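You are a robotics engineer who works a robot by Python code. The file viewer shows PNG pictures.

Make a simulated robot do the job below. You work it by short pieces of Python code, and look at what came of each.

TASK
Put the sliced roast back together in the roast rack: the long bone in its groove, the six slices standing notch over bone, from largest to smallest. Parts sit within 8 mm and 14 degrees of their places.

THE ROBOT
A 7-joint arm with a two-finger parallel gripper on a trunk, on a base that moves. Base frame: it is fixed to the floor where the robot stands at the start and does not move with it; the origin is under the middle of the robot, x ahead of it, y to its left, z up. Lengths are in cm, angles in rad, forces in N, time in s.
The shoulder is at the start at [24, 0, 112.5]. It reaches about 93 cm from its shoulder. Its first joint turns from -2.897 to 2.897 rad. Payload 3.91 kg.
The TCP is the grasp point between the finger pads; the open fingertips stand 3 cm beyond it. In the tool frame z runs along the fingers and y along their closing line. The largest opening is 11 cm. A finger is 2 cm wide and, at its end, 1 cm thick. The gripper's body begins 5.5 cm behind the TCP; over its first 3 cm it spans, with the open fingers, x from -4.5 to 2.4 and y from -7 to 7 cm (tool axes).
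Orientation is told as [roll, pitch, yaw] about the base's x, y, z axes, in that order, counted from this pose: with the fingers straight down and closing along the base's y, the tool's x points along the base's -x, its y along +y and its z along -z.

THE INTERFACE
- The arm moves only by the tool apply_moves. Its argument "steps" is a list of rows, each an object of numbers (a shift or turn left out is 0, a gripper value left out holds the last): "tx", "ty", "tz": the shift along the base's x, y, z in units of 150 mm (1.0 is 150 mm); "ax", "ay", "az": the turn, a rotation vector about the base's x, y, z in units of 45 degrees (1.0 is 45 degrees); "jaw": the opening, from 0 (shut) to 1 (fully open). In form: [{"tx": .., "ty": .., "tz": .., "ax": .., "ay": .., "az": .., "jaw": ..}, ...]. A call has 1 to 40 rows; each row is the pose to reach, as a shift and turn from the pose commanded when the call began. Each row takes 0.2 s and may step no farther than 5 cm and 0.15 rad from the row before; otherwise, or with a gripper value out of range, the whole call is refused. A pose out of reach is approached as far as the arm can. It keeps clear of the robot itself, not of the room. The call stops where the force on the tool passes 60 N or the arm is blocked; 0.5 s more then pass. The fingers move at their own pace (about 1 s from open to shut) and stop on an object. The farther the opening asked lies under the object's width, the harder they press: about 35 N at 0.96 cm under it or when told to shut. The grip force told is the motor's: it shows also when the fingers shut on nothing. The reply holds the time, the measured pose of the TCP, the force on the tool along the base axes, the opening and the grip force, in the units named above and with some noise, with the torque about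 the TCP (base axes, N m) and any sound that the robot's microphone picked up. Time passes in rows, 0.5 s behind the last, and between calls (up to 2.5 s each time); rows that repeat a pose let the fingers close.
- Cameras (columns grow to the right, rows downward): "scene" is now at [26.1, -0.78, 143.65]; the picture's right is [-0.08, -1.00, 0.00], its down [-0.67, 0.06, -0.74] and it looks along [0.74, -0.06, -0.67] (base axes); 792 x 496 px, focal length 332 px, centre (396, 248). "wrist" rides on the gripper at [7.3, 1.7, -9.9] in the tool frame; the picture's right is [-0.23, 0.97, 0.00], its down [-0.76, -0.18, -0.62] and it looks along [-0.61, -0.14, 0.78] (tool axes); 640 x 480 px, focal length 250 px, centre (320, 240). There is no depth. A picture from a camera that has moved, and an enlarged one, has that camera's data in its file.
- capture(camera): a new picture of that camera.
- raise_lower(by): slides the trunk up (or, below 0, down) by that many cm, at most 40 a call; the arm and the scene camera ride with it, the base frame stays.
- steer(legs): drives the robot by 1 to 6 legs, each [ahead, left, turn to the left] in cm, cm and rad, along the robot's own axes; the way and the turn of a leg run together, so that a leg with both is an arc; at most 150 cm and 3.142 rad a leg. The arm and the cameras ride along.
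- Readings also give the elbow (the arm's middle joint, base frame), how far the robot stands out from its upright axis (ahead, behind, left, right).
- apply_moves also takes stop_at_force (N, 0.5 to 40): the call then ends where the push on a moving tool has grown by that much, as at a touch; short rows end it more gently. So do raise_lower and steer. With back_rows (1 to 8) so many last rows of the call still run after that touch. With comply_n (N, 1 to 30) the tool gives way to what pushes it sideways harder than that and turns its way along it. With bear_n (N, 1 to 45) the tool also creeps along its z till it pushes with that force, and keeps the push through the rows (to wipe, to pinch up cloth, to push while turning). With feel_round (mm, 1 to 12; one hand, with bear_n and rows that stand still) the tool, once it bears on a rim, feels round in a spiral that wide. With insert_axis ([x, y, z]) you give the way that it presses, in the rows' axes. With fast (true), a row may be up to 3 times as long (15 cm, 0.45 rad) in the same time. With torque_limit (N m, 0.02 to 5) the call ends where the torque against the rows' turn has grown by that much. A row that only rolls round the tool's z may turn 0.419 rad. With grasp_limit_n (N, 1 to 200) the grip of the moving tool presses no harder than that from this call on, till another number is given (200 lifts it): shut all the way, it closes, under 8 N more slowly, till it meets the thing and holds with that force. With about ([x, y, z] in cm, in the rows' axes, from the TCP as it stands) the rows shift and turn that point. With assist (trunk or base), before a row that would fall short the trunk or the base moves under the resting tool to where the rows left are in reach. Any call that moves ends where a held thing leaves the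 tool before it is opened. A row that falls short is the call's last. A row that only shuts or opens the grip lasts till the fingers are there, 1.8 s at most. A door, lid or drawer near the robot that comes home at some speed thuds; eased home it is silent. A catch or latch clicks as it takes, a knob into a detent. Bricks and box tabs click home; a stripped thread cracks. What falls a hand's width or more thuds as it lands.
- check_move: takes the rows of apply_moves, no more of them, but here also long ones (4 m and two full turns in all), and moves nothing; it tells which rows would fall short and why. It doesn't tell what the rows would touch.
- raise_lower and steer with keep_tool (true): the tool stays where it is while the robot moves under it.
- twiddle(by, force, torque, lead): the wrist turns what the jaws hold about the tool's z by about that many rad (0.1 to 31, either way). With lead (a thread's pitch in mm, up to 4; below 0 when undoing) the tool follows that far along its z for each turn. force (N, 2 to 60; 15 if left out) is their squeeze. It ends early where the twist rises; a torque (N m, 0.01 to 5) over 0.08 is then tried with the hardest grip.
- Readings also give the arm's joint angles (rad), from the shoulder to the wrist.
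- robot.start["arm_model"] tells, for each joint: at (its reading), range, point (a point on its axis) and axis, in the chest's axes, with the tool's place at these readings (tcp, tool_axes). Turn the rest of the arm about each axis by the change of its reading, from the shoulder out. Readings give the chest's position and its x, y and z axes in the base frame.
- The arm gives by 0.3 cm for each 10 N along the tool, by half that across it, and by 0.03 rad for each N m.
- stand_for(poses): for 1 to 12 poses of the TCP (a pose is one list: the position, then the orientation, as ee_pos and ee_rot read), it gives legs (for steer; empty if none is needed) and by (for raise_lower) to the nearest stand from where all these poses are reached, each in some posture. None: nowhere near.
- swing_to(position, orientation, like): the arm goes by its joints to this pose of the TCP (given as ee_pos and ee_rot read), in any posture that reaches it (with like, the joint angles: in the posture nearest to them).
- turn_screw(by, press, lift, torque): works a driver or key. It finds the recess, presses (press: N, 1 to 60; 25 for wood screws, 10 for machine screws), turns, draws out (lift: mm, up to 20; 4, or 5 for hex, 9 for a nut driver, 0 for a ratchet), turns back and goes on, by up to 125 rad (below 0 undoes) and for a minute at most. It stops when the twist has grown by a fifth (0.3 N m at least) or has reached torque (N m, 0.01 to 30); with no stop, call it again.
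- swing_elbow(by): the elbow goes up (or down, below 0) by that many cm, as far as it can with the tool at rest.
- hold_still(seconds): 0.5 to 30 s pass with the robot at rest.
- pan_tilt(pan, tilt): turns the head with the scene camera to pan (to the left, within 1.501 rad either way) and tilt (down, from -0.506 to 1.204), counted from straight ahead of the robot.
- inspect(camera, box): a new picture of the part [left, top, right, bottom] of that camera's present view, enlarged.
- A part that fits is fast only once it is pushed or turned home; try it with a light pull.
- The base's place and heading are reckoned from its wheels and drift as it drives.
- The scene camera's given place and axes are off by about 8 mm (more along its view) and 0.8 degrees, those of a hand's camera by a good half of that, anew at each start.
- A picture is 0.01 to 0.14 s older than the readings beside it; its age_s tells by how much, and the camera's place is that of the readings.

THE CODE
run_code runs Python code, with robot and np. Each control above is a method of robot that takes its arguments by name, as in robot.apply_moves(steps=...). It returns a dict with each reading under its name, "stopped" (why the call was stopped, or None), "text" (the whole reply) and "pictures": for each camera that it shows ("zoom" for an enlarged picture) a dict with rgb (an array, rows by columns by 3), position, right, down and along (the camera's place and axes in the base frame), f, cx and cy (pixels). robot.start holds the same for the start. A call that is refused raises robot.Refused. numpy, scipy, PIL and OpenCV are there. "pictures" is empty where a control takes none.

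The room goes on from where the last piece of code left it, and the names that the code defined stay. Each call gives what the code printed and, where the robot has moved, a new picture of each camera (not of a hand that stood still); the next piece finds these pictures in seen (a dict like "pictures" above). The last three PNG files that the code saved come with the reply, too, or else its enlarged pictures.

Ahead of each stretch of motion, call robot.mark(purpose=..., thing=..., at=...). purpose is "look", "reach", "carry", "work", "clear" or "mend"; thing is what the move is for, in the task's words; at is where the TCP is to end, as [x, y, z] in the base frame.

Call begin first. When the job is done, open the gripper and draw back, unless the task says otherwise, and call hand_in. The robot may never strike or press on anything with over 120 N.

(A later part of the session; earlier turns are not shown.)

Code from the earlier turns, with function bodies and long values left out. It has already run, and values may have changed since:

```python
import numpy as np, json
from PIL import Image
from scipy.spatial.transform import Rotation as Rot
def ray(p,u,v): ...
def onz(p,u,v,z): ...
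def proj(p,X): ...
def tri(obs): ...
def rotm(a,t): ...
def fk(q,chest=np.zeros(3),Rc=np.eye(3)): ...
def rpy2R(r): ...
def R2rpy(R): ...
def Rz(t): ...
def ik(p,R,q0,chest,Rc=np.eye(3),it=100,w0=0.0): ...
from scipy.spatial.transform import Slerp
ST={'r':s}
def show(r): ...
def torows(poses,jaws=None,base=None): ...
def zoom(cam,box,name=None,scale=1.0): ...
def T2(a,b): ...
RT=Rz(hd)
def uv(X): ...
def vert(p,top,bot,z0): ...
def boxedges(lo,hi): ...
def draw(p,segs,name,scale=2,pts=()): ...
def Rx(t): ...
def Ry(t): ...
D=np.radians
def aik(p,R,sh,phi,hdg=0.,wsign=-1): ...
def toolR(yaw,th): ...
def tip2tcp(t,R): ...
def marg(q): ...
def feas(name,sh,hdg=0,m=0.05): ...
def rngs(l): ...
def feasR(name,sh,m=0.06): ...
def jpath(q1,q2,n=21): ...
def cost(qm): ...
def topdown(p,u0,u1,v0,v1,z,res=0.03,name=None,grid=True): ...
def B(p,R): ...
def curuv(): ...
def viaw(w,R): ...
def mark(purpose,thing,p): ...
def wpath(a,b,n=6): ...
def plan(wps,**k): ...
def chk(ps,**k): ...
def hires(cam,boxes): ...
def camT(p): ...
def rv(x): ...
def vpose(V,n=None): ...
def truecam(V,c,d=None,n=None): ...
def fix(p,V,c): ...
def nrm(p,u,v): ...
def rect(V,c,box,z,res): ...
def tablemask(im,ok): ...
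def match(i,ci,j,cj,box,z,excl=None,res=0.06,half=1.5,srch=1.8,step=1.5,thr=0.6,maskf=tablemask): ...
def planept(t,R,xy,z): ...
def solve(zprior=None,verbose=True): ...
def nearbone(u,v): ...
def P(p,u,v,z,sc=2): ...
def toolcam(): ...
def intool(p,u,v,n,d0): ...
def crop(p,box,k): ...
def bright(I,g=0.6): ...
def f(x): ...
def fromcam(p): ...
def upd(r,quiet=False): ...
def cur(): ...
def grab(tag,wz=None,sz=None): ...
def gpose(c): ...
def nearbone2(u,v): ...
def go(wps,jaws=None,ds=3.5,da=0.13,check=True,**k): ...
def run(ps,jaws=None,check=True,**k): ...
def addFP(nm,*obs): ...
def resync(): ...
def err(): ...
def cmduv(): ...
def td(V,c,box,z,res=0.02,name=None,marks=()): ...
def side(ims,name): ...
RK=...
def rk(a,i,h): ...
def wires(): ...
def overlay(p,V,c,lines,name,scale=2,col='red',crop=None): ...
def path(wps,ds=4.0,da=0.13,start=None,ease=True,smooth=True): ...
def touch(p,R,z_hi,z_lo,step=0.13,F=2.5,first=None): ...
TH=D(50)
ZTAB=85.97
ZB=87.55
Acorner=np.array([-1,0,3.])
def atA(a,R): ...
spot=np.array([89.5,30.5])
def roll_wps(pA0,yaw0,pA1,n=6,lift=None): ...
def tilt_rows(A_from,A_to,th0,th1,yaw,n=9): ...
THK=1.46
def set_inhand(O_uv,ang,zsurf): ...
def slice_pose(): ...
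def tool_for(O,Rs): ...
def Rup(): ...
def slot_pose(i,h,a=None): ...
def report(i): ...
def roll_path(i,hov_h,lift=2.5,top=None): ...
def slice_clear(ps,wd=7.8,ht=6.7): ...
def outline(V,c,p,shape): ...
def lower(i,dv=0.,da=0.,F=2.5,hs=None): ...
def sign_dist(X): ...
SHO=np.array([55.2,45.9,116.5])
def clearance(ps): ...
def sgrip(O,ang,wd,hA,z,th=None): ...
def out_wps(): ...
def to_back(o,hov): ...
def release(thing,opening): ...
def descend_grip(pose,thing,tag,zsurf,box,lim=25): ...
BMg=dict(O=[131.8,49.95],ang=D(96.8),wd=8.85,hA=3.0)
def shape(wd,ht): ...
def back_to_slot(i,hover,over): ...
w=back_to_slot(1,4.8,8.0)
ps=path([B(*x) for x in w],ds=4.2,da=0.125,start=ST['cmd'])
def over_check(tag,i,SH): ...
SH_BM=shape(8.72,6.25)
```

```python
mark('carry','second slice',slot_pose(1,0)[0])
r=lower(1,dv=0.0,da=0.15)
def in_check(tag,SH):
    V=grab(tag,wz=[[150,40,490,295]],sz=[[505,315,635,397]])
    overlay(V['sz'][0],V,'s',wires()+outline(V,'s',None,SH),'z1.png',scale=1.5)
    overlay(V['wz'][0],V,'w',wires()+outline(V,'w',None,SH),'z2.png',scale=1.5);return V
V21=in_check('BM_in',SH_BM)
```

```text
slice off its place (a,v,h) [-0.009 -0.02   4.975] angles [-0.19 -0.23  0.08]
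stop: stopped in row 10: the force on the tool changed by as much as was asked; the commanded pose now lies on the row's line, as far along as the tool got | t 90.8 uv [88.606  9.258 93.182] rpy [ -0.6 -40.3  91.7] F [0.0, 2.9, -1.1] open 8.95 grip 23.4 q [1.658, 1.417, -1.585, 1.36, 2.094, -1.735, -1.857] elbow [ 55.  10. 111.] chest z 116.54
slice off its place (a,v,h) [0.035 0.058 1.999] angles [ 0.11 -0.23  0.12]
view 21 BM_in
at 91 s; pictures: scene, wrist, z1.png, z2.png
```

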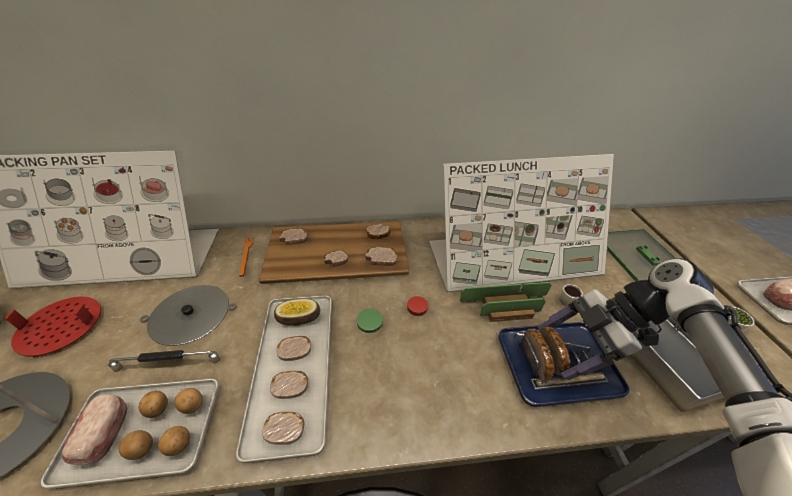

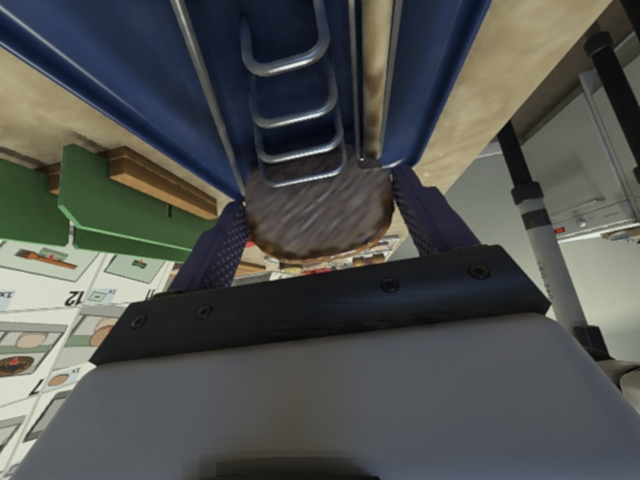

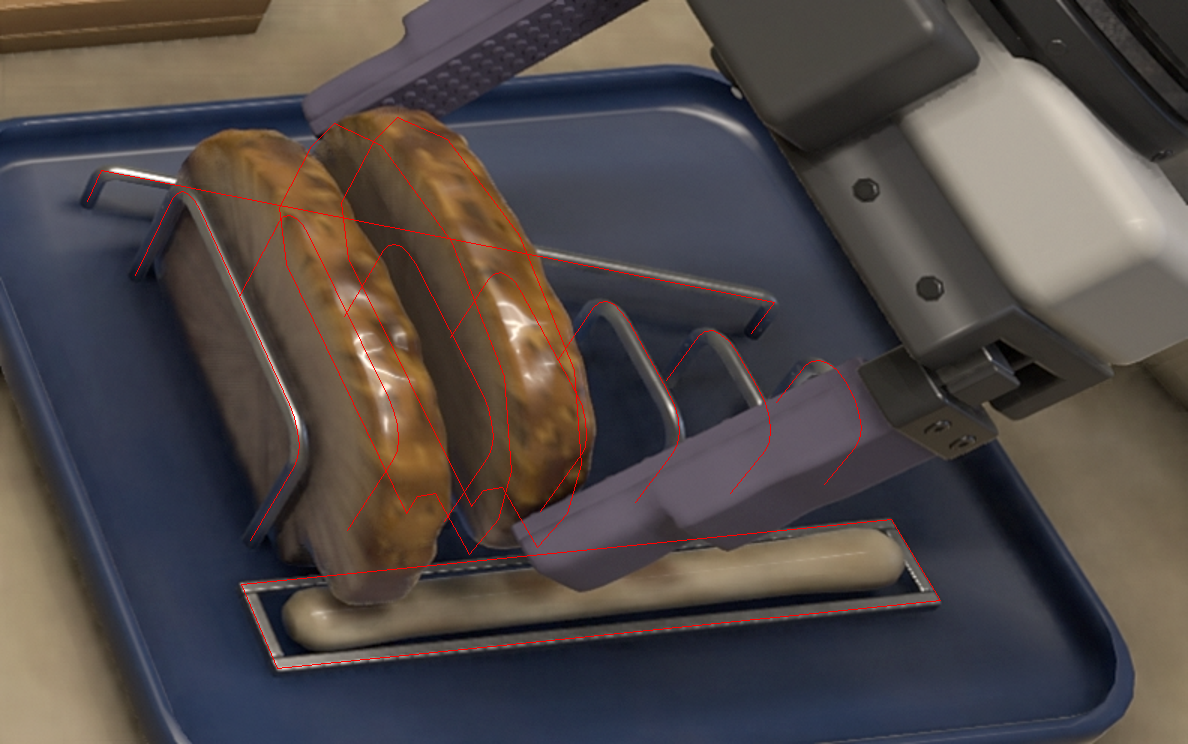

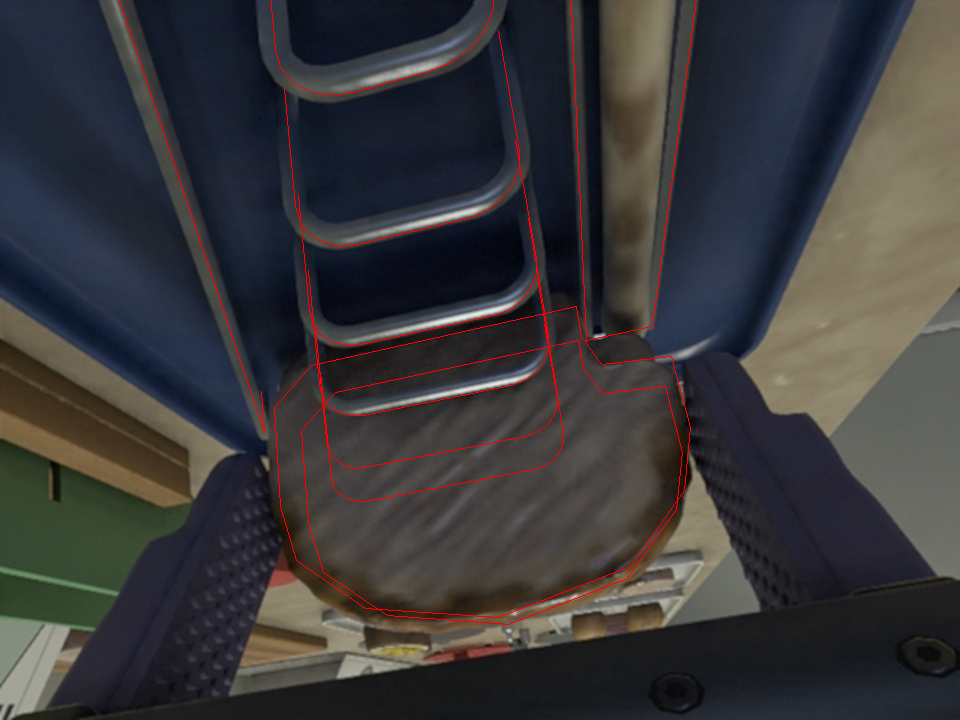

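```python
r=lower(1,dv=-0.19,da=0.12,F=3.0,hs=[1.95,1.8,1.5,1.15,0.85,0.6,0.45,0.3,0.15,0,-0.15,-0.3,-0.45])
V21=in_check('BM_in2',SH_BM)
```

```text
slice off its place (a,v,h) [0.035 0.058 1.999] angles [ 0.11 -0.23  0.12]
stop: stopped in row 12: the force on the tool changed by as much as was asked; the commanded pose now lies on the row's line, as far along as the tool got | t 93.8 uv [88.323  9.14  91.257] rpy [ -0.5 -40.   91.6] F [0.1, 0.6, -0.7] open 8.95 grip 23.0 q [1.662, 1.386, -1.597, 1.354, 2.061, -1.723, -1.871] elbow [ 55.  10. 110.] chest z 116.54
slice off its place (a,v,h) [-0.254 -0.078  0.066] angles [-0.19 -0.17  0.1 ]
view 22 BM_in2
at 94 s; pictures: scene, wrist, z1.png, z2.png
```

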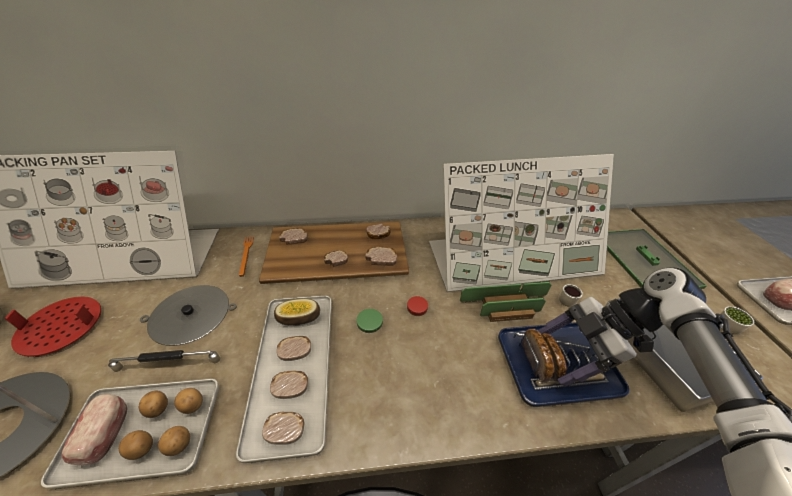

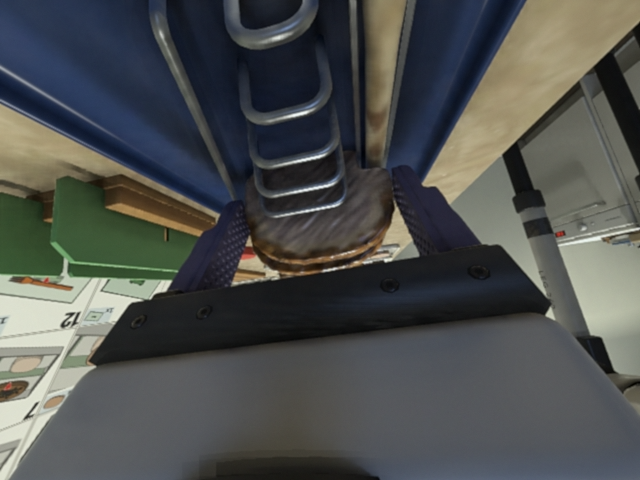

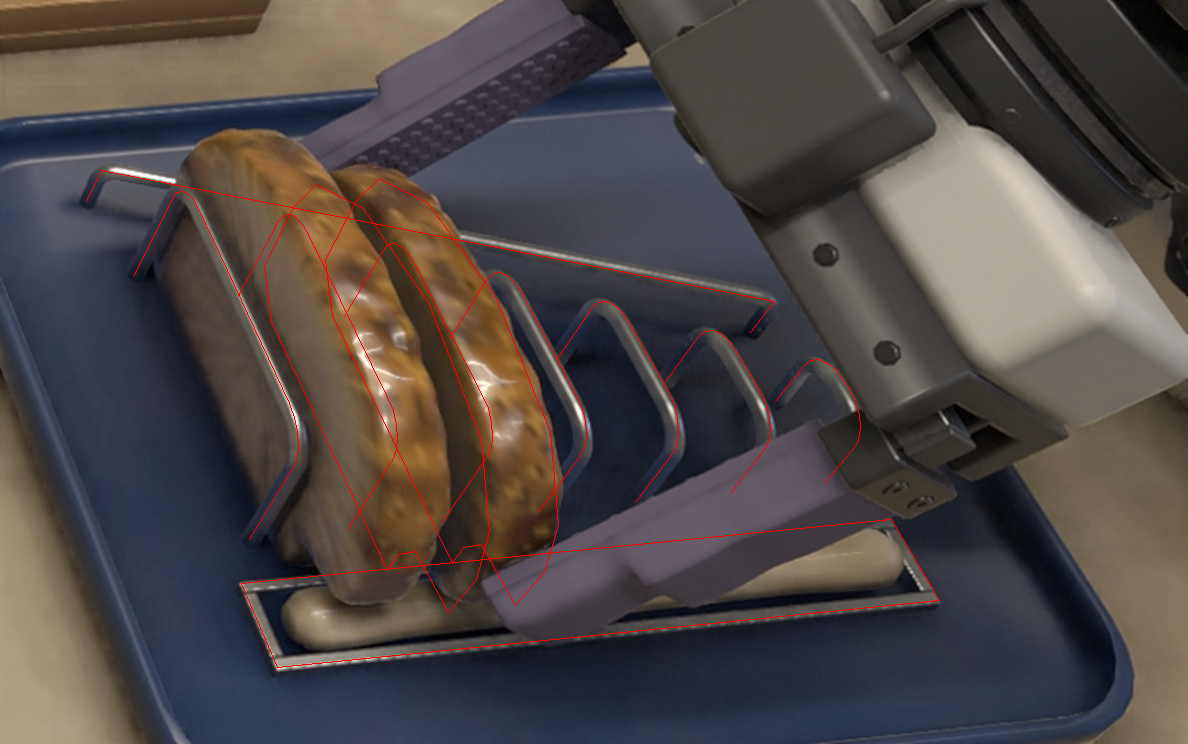

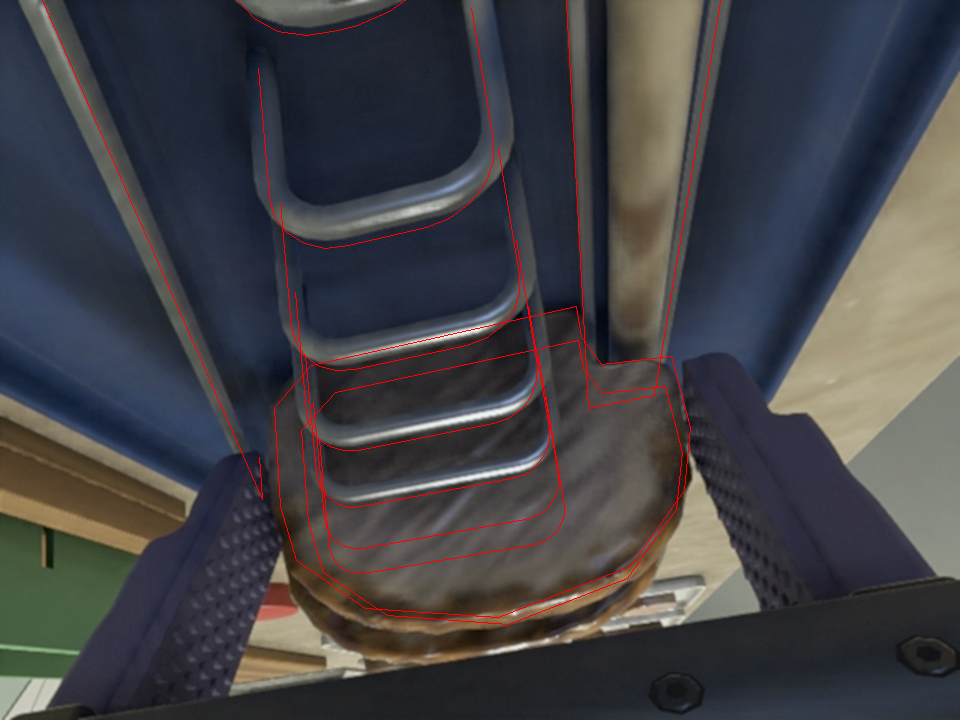

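```python
FRg=dict(O=[117.93,44.8],ang=D(-97.8),wd=8.05,hA=3.7,th=0)
hov=sgrip(z=ZB+4.0,**FRg)
def to_front(o,hov):
    sl=Slerp([0,1],Rot.from_matrix([o[-1][1],hov[1]]))
    return [(np.array([90,20,102.]),sl(.25).as_matrix()),(np.array([97,34,102.5]),sl(.58).as_matrix()),(np.array([hov[0][0]-8,hov[0][1]-1.5,99.5]),sl(.9).as_matrix()),hov]
o=out_wps();ps=path([B(*x) for x in o+to_front(o,hov)],ds=4.5,da=0.14,start=ST['cmd']);print(len(ps),clearance(ps))
print(robot.check_move(steps=torows(ps,base=ST['cmd']))['text'])
for p,R in ps[::2]: print(RT.T@p,RT.T@(p-20.5*R[:,2]),aik(RT.T@p,RT.T@R,SHO,D(-80)))
```

```text
19 {'sign': 6.1, 'wall': 11.2, 'low': 93.7}
every row is in reach
[88.323  8.347 92.281] [ 88.507  -4.828 107.985] (array([ 1.636,  1.566, -1.794,  1.316,  2.275, -1.615, -1.98 ]), array([ 56.281,   9.756, 115.549]))
[88.352  7.991 98.598] [ 88.169  -4.937 114.507] (array([ 1.661,  1.654, -1.728,  1.35 ,  2.334, -1.658, -1.881]), array([ 55.436,   9.81 , 118.929]))
[ 89.144  15.248 101.358] [ 87.503   3.717 118.228] (array([ 1.756,  1.723, -1.663,  1.686,  2.32 , -1.45 , -1.442]), array([ 52.083,  10.228, 121.622]))
[ 90.806  22.858 102.162] [ 88.127  13.129 120.006] (array([ 1.755,  1.757, -1.607,  1.938,  2.217, -1.271, -0.958]), array([ 52.181,  10.453, 123.045]))
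[ 93.58   29.752 102.427] [ 90.392  22.144 121.194] (array([ 1.641,  1.777, -1.564,  2.074,  2.056, -1.183, -0.422]), array([ 56.249,  10.505, 123.886]))
[ 97.838  34.597 102.477] [ 94.747  29.226 122.018] (array([ 1.44 ,  1.786, -1.55 ,  2.055,  1.909, -1.213,  0.055]), array([ 63.291,  11.506, 124.252]))
[104.526  38.178 101.496] [102.131  34.997 121.606] (array([ 1.17 ,  1.774, -1.589,  1.869,  1.807, -1.304,  0.405]), array([ 72.2  ,  14.792, 123.691]))
[112.172  40.655  99.538] [111.022  39.463 119.971] (array([ 0.89 ,  1.737, -1.652,  1.554,  1.751, -1.413,  0.615]), array([ 80.306,  20.484, 122.173]))
[118.424  41.84   95.973] [118.143  41.585 116.469] (array([ 0.67 ,  1.67 , -1.715,  1.218,  1.718, -1.453,  0.63 ]), array([ 85.481,  26.35 , 119.558]))
[120.296  42.18   94.55 ] [120.296  42.18  115.05 ] (array([ 0.595,  1.642, -1.732,  1.091,  1.709, -1.462,  0.619]), array([ 86.929,  28.644, 118.493]))
at 94 s; pictures: scene, wrist
```

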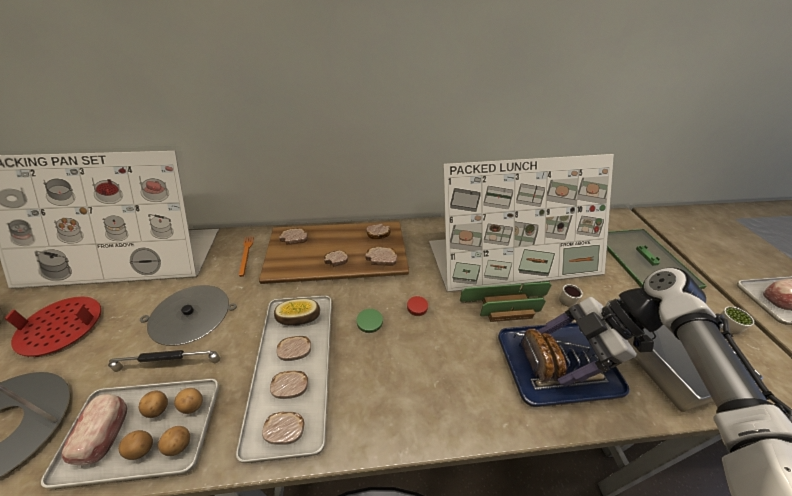

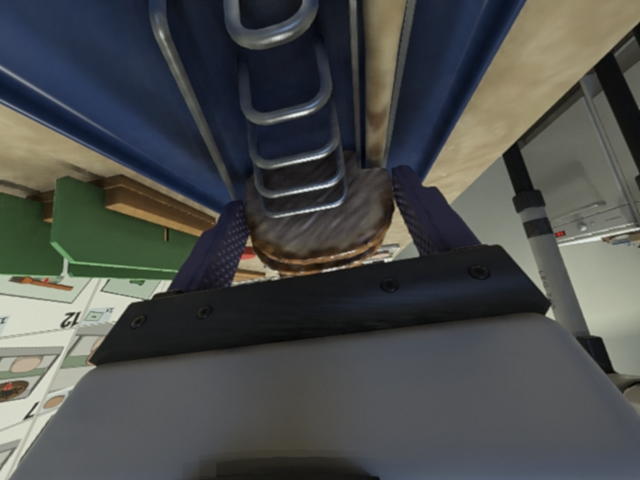

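```python
def to_front(o,hov):
    sl=Slerp([0,1],Rot.from_matrix([o[-1][1],hov[1]]))
    return [(np.array([90,21,102.]),sl(.25).as_matrix()),(np.array([97,37,102.5]),sl(.58).as_matrix()),(np.array([hov[0][0]-8,max(hov[0][1]-2.5,43),99.5]),sl(.9).as_matrix()),hov]
r=release('second slice',10.0)
mark('reach','third slice',hov[0])
ps=path([B(*x) for x in to_front([cmduv()],hov)],ds=4.5,da=0.14,start=ST['cmd']);print(clearance(ps))
r=run(ps,jaws=9.5/11)
V23=grab('FR_hover',wz=[[190,70,450,265]],sz=[[505,315,635,397]])
overlay(V23['sz'][0],V23,'s',wires(),'z1.png',scale=1.5)
td(V23,'w',(115,126,36,49),ZB+THK,0.016,'z2.png');
```

```text
stop: None | t 94.6 uv [88.275  9.352 91.23 ] rpy [ -0.5 -40.1  91.7] F [-0.4, 0.2, 0.0] open 10.01 grip 0.1 q [1.665, 1.386, -1.597, 1.36, 2.061, -1.723, -1.869] elbow [ 55.  10. 110.] chest z 116.55
stop: None | t 95.6 uv [88.023  7.837 97.814] rpy [ -0.6 -39.8  91.8] F [0.3, 0.7, 0.4] open 10.01 grip 0.0 q [1.662, 1.464, -1.52, 1.339, 2.128, -1.81, -1.838] elbow [ 56.  10. 113.] chest z 116.6
   rows 3 err [-0.3    0.196  0.057] [-0.16 -0.02  0.12]
{'sign': 6.1, 'wall': 11.2, 'low': 99.9}
stop: None | t 99.4 uv [120.329  42.187  94.309] rpy [ 0.2  0.  -8. ] F [-0.5, -0.5, -0.6] open 9.52 grip 0.1 q [0.567, 1.712, -1.868, 1.093, 1.838, -1.377, 0.613] elbow [ 87.  29. 121.] chest z 116.8
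   rows 17 err [ 0.033  0.007 -0.241] [ 0.24 -0.01 -0.23]
view 23 FR_hover
at 99 s; pictures: scene, wrist, z1.png, z2.png
```

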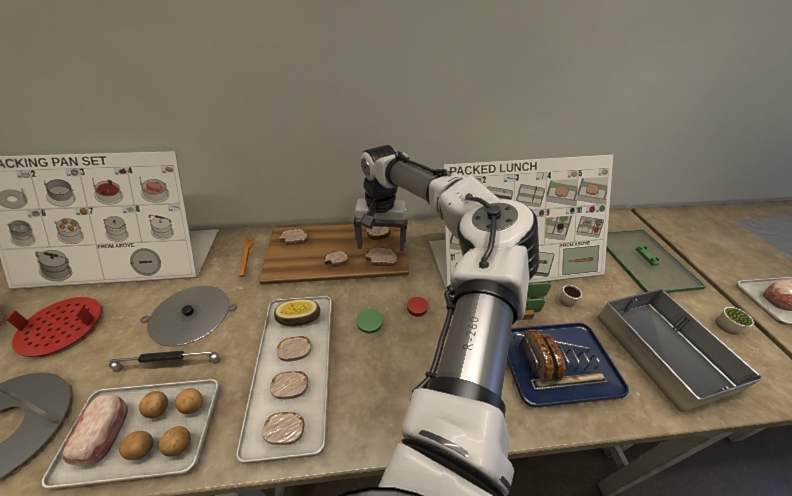

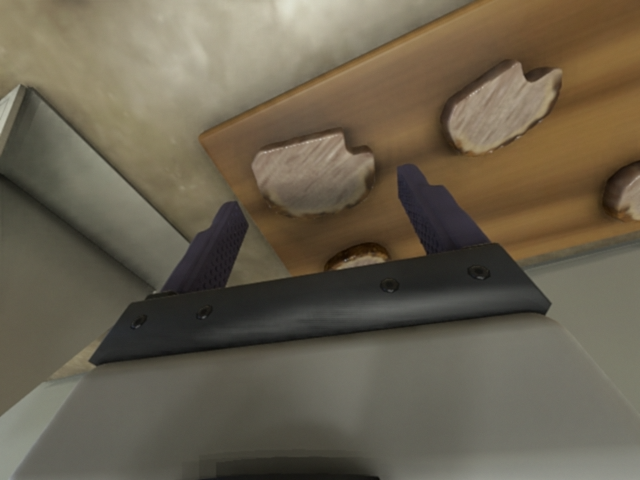

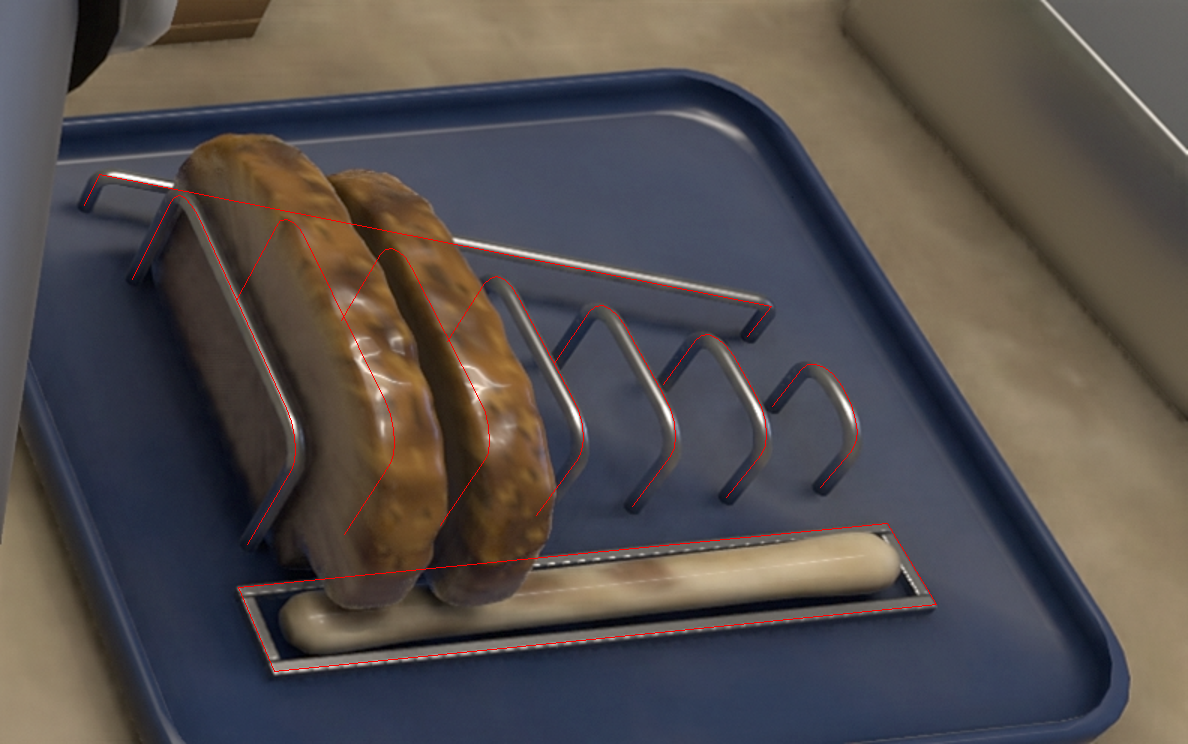

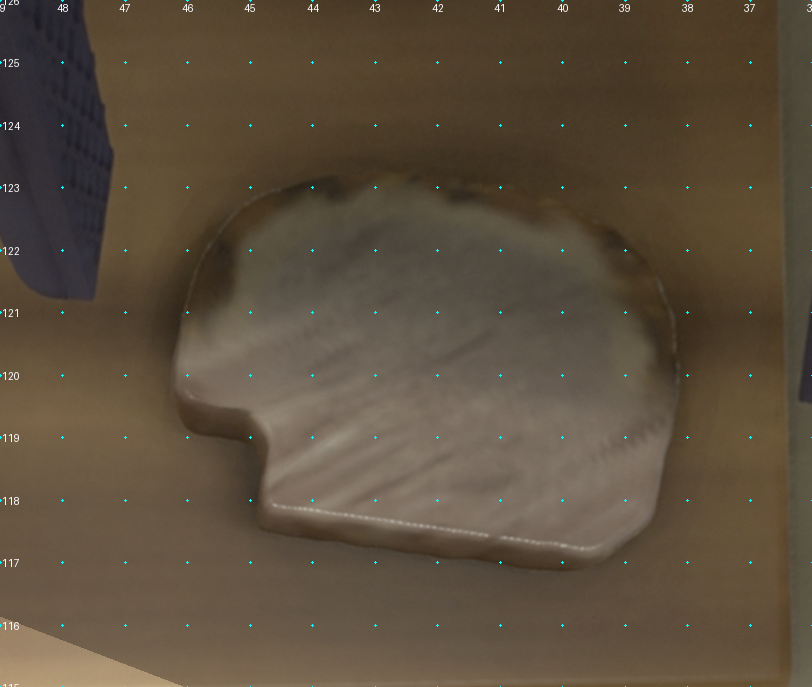

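```python
V24=descend_grip(sgrip(z=ZB,**FRg),'third slice','FR_grip',ZB,(115,126,36,49),lim=22)
def to_spot(thing,mid,zfrom):
    p,R=cmduv();pa,Ra=curuv();low=pa[2]+3*Ra[2,2]-zfrom
    return p,R,low
def carry_spot(thing,mids,O,ang,zs):
    """carry a slice held from above to the spot; O, ang: its notch corner and heading where it lay"""
    set_inhand(O,ang,zs);p,R=cmduv()
    Rs=Rz(RK['yaw']);o,Rt=ST['ih'];Rd=Rs@Rt.T
    tipoff=o+Rt@np.array([2.2,2.7,0])
    pd=np.r_[spot,ZTAB+THK/2]-Rd@tipoff
    sl=Slerp([0,1],Rot.from_matrix([R,Rd]))
    w=[(p+[0,0,2.8],R)]+[(np.array(m,float),sl(t).as_matrix()) for m,t in mids]+[(pd+[.2,.2,2.8],Rd),(pd+[0,0,0.55],Rd)]
    ps=path([B(*x) for x in w],ds=4.2,da=0.13,start=ST['cmd']);print(clearance(ps))
    mark('carry',thing,pd);run(ps)
    pc,Rc_=cmduv();r=touch(pc,Rd,pc[2]-0.2,pd[2]-0.6,step=0.15)
    print('height off',curuv()[0][2]-pd[2])
    assert r['stopped'] and abs(curuv()[0][2]-pd[2])<0.35
def retilt(thing,wd,hA,opening,tag,th0=0):
    O,Rs=slice_pose();ang=np.arctan2(Rs[1,0],Rs[0,0]);p,R=curuv()
    pose=sgrip(O[:2],ang,wd,hA,ZTAB+.45);A1=pose[0]+pose[1]@Acorner
    mark('reach',thing,pose[0])
    ps=[ST['cmd']]*2+tilt_rows(p+R@Acorner,A1,th0,TH,ang+np.pi/2,n=int(np.ceil((TH-th0)/0.1)))
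    run(ps,jaws=opening/11)
    V=grab(tag,wz=[[190,70,450,265]]);td(V,'w',(83,96,25,37),ZTAB+THK,0.016,'z2.png');print('expected notch corner',O,np.degrees(ang));return V
carry_spot('third slice',[([108,43,96.5],.3),([95,36,95],.85)],FRg['O'],FRg['ang'],ZB)
V25=retilt('third slice',8.05,2.9,9.8,'FR_tilt')
```

```text
stop: stopped in row 14: the force on the tool changed by as much as was asked; the commanded pose now lies on the row's line, as far along as the tool got | t 102.8 uv [120.297  42.358  90.412] rpy [ 0.1 -0.1 -8. ] F [-0.1, 0.1, 0.6] open 9.52 grip 0.1 q [0.557, 1.679, -1.911, 1.087, 1.831, -1.323, 0.614] elbow [ 87.  29. 119.] chest z 116.13
lowest tip corner over the surface -0.1406095452380498
stop: None | t 104.2 uv [120.293  42.352  90.411] rpy [ 0.1 -0.1 -8. ] F [0.3, -0.5, -0.7] open 8.17 grip 21.4 q [0.557, 1.679, -1.911, 1.087, 1.831, -1.323, 0.614] elbow [ 87.  29. 119.] chest z 116.13
view 24 FR_grip
{'sign': 5.9, 'wall': 11.2, 'low': 94.9}
stop: None | t 108.2 uv [89.343 30.327 89.308] rpy [ 0.1 -0.2 90.7] F [-0.9, -0.5, -1.0] open 8.16 grip 20.8 q [1.48, 1.765, -1.862, 2.229, 1.552, -1.22, -0.864] elbow [ 62.  11. 122.] chest z 116.28
   rows 18 err [-0.061 -0.145 -0.072] [ 0.06 -0.03 -0.25]
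stop: stopped in row 4: the force on the tool changed by as much as was asked; the commanded pose now lies on the row's line, as far along as the tool got | t 109.5 uv [89.564 30.299 88.893] rpy [ 0.1 -0.2 91.1] F [-0.1, -0.5, 0.9] open 8.16 grip 20.3 q [1.473, 1.758, -1.871, 2.225, 1.541, -1.218, -0.867] elbow [ 62.  11. 122.] chest z 116.28
height off 0.06234128309654352
stop: None | t 112.7 uv [89.576 32.348 89.174] rpy [-0.4 50.1 90.9] F [0.4, 0.3, 0.4] open 9.8 grip 0.0 q [0.864, 1.845, -2.175, 2.272, 1.211, -1.796, -0.176] elbow [ 80.  21. 124.] chest z 116.32
   rows 12 err [-0.113  0.16   0.06 ] [-0.14 -0.26 -0.22]
view 25 FR_tilt
expected notch corner [87.525 27.579 86.758] 1.3849857960252925
at 113 s; pictures: scene, wrist, z1.png, z2.png
```

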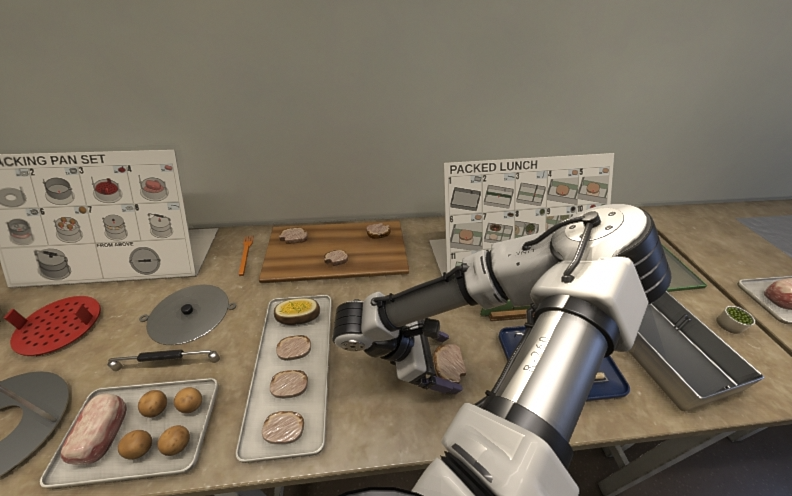

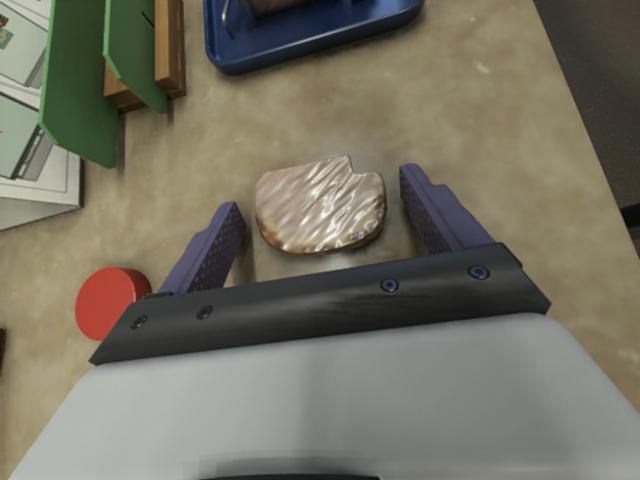

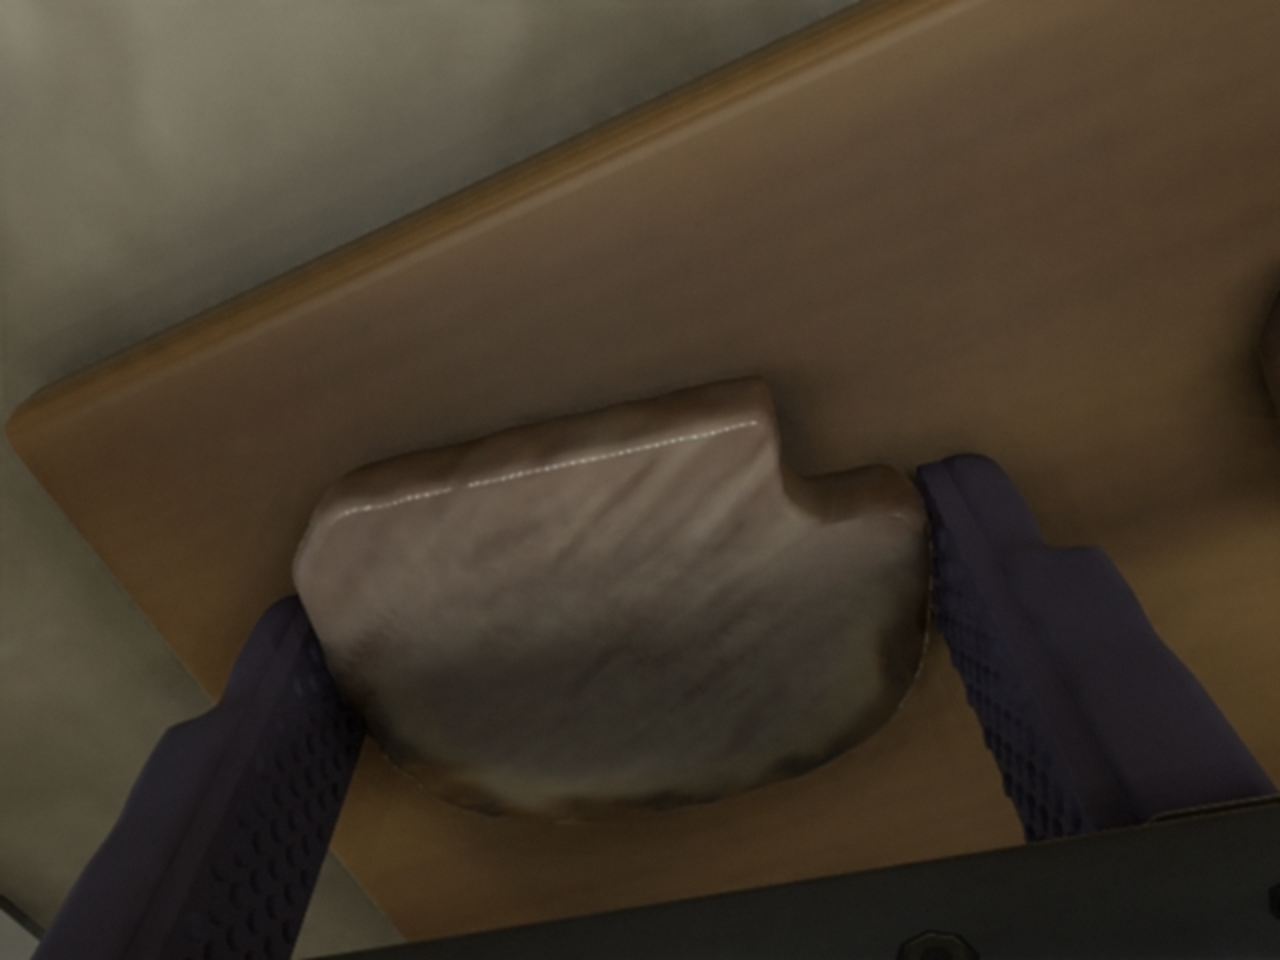

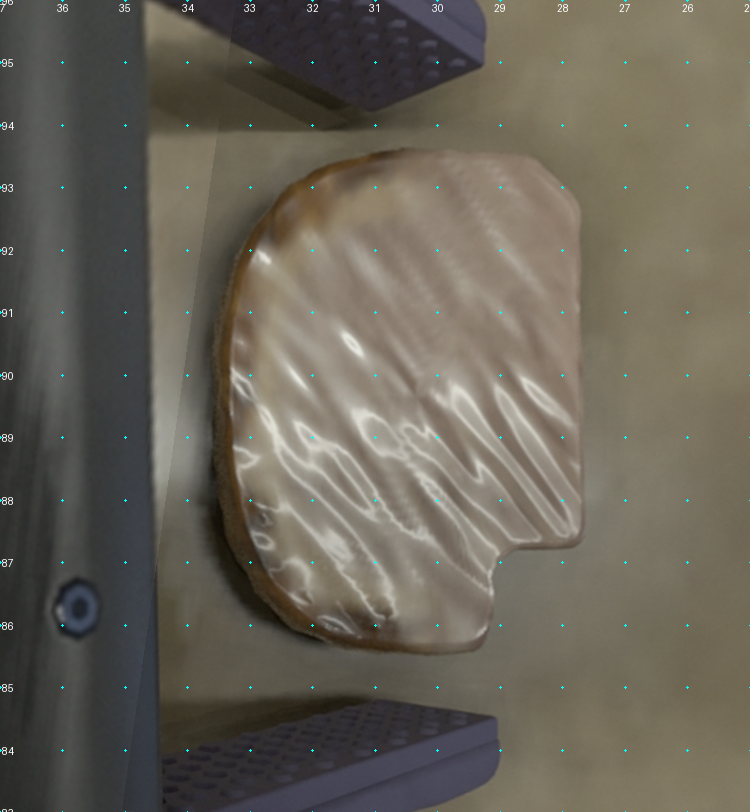

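```python
def regrip(thing,tag,shift=(0,0),lim=25):
    pc,Rc_=cmduv();pc=pc+np.r_[shift,0]
    r=touch(pc,Rc_,pc[2]-0.15,pc[2]-1.1)
    p,R=curuv();print('A',p+R@Acorner)
    assert r['stopped'] and (p+R@Acorner)[2]<ZTAB+.25
    r=upd(robot.apply_moves(steps=[dict(jaw=0.0)],grasp_limit_n=lim));resync()
    p,R=curuv();print('A',p+R@Acorner)
    V=grab(tag,wz=[[170,60,470,285]]);td(V,'w',(83,96,25,37),ZTAB+THK,0.016,'z2.png');return V
V26=regrip('third slice','FR_grip2',shift=(-0.05,0.0))
```

```text
stop: stopped in row 7: the force on the tool changed by as much as was asked; the commanded pose now lies on the row's line, as far along as the tool got | t 114.6 uv [89.491 32.389 88.596] rpy [-0.2 50.  91.1] F [0.2, -0.7, 0.8] open 9.8 grip 0.1 q [0.864, 1.836, -2.185, 2.267, 1.203, -1.792, -0.175] elbow [ 80.  21. 124.] chest z 116.32
A [89.533 30.732 85.903]
stop: None | t 115.5 uv [89.494 32.39  88.596] rpy [-0.3 50.  91. ] F [-0.8, -0.1, -0.1] open 8.2 grip 17.8 q [0.864, 1.836, -2.185, 2.267, 1.203, -1.792, -0.175] elbow [ 80.  21. 124.] chest z 116.33
A [89.537 30.733 85.903]
view 26 FR_grip2
at 116 s; pictures: scene, wrist, z2.png
```

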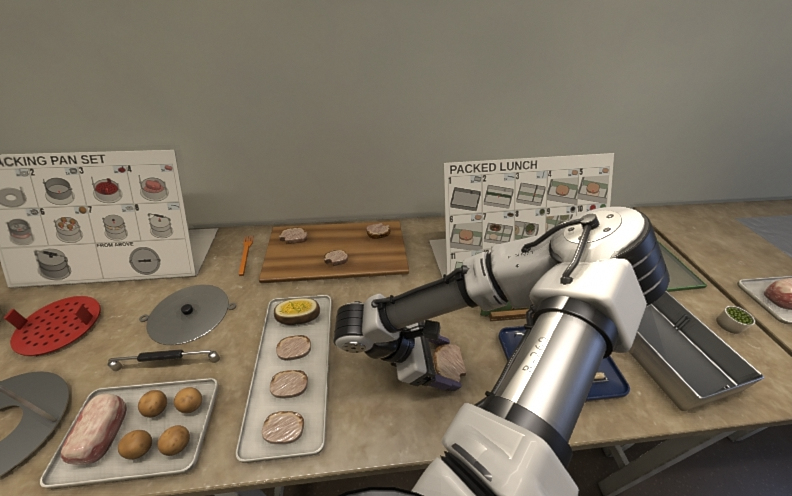

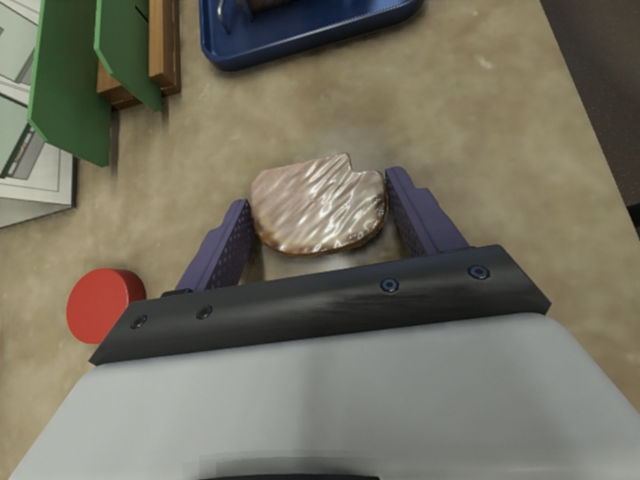

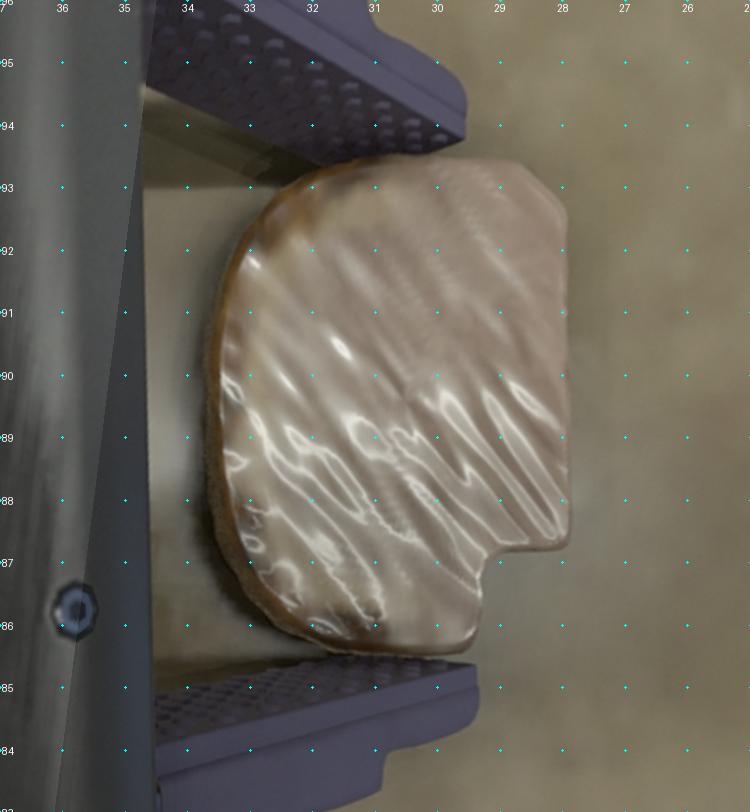

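```python
def spot_to_slot(i,hover,over):
    p,R=cmduv();A0=p+R@Acorner
    p1,R1=slot_pose(i,hover);ph=slot_pose(i,over)[0];A1=ph+R1@Acorner
    ztop=RK['o'][2]+8.0+(A1[2]-RK['o'][2]-over)
    sl=Slerp([0,1],Rot.from_matrix([R,R1]));w=[atA(A0+[0,0,2.5],R)]
    for t,v,z in [(.25,A0[1]-2.5,A0[2]+7),(.5,A0[1]-8,ztop-.3),(.75,14.5,ztop+.1)]:
        f=(A0[1]-v)/(A0[1]-A1[1]);a=A0+(A1-A0)*f;a[2]=z;w.append(atA(a,sl(t).as_matrix()))
    return w+[(ph+[0,.15,0],R1),(p1,R1)]
def margin_over(ps,i,SH):
    """least gap between the carried slice and the standing slices / hoops"""
    o,Rt=ST['ih'];C=np.array([[x,y,z] for x,y in SH for z in (-.8,0,.8)]);tops=[6.75,6.35,5.7,5.2,4.7];m=99
    for (pa,Ra),(pb,Rb_) in zip(ps[:-1],ps[1:]):
        for t in (0,.25,.5,.75):
            X=(1-t)*(pa[:,None]+Ra@(o[:,None]+Rt@C.T))+t*(pb[:,None]+Rb_@(o[:,None]+Rt@C.T))
            X=(Rz(-RK['yaw'])@(RT.T@X-RK['o'][:,None])).T
            for k in range(i):
                dv=np.maximum(np.abs(X[:,1]+(k+.5)*RK['pitch'])-.8,0);dz=np.maximum(X[:,2]-tops[k],0);m=min(m,np.hypot(dv,dz).min())
    return round(float(m),2)
set_inhand([87.2,27.86],D(0.7),85.93);SH_FR=shape(8.0,5.6)
w=spot_to_slot(2,4.45,7.6)
ps=path([B(*x) for x in w],ds=3.5,da=0.115,start=ST['cmd']);print(len(ps),margin_over(ps,2,SH_FR),margin_over(ps[:-3],2,SH_FR),margin_over(ps,1,SH_FR))
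assert margin_over(ps,2,SH_FR)>0.4
mark('carry','third slice',w[-1][0])
r=run(ps+[ps[-1]])
V27=over_check('FR_over',2,SH_FR)
```

```text
19 0.56 1.52 1.54
stop: None | t 119.7 uv [88.261  7.24  95.483] rpy [ -0.6 -39.7  91.5] F [0.7, -0.2, -0.9] open 8.19 grip 21.0 q [1.648, 1.491, -1.607, 1.304, 2.159, -1.749, -1.895] elbow [ 56.  10. 113.] chest z 116.54
   rows 20 err [-0.007  0.095  0.061] [-0.28  0.07  0.09]
slice off its place (a,v,h) [-0.014  0.069  4.505] angles [-0.28  0.08  0.09]
view 27 FR_over
at 120 s; pictures: scene, wrist, z1.png, z2.png
```

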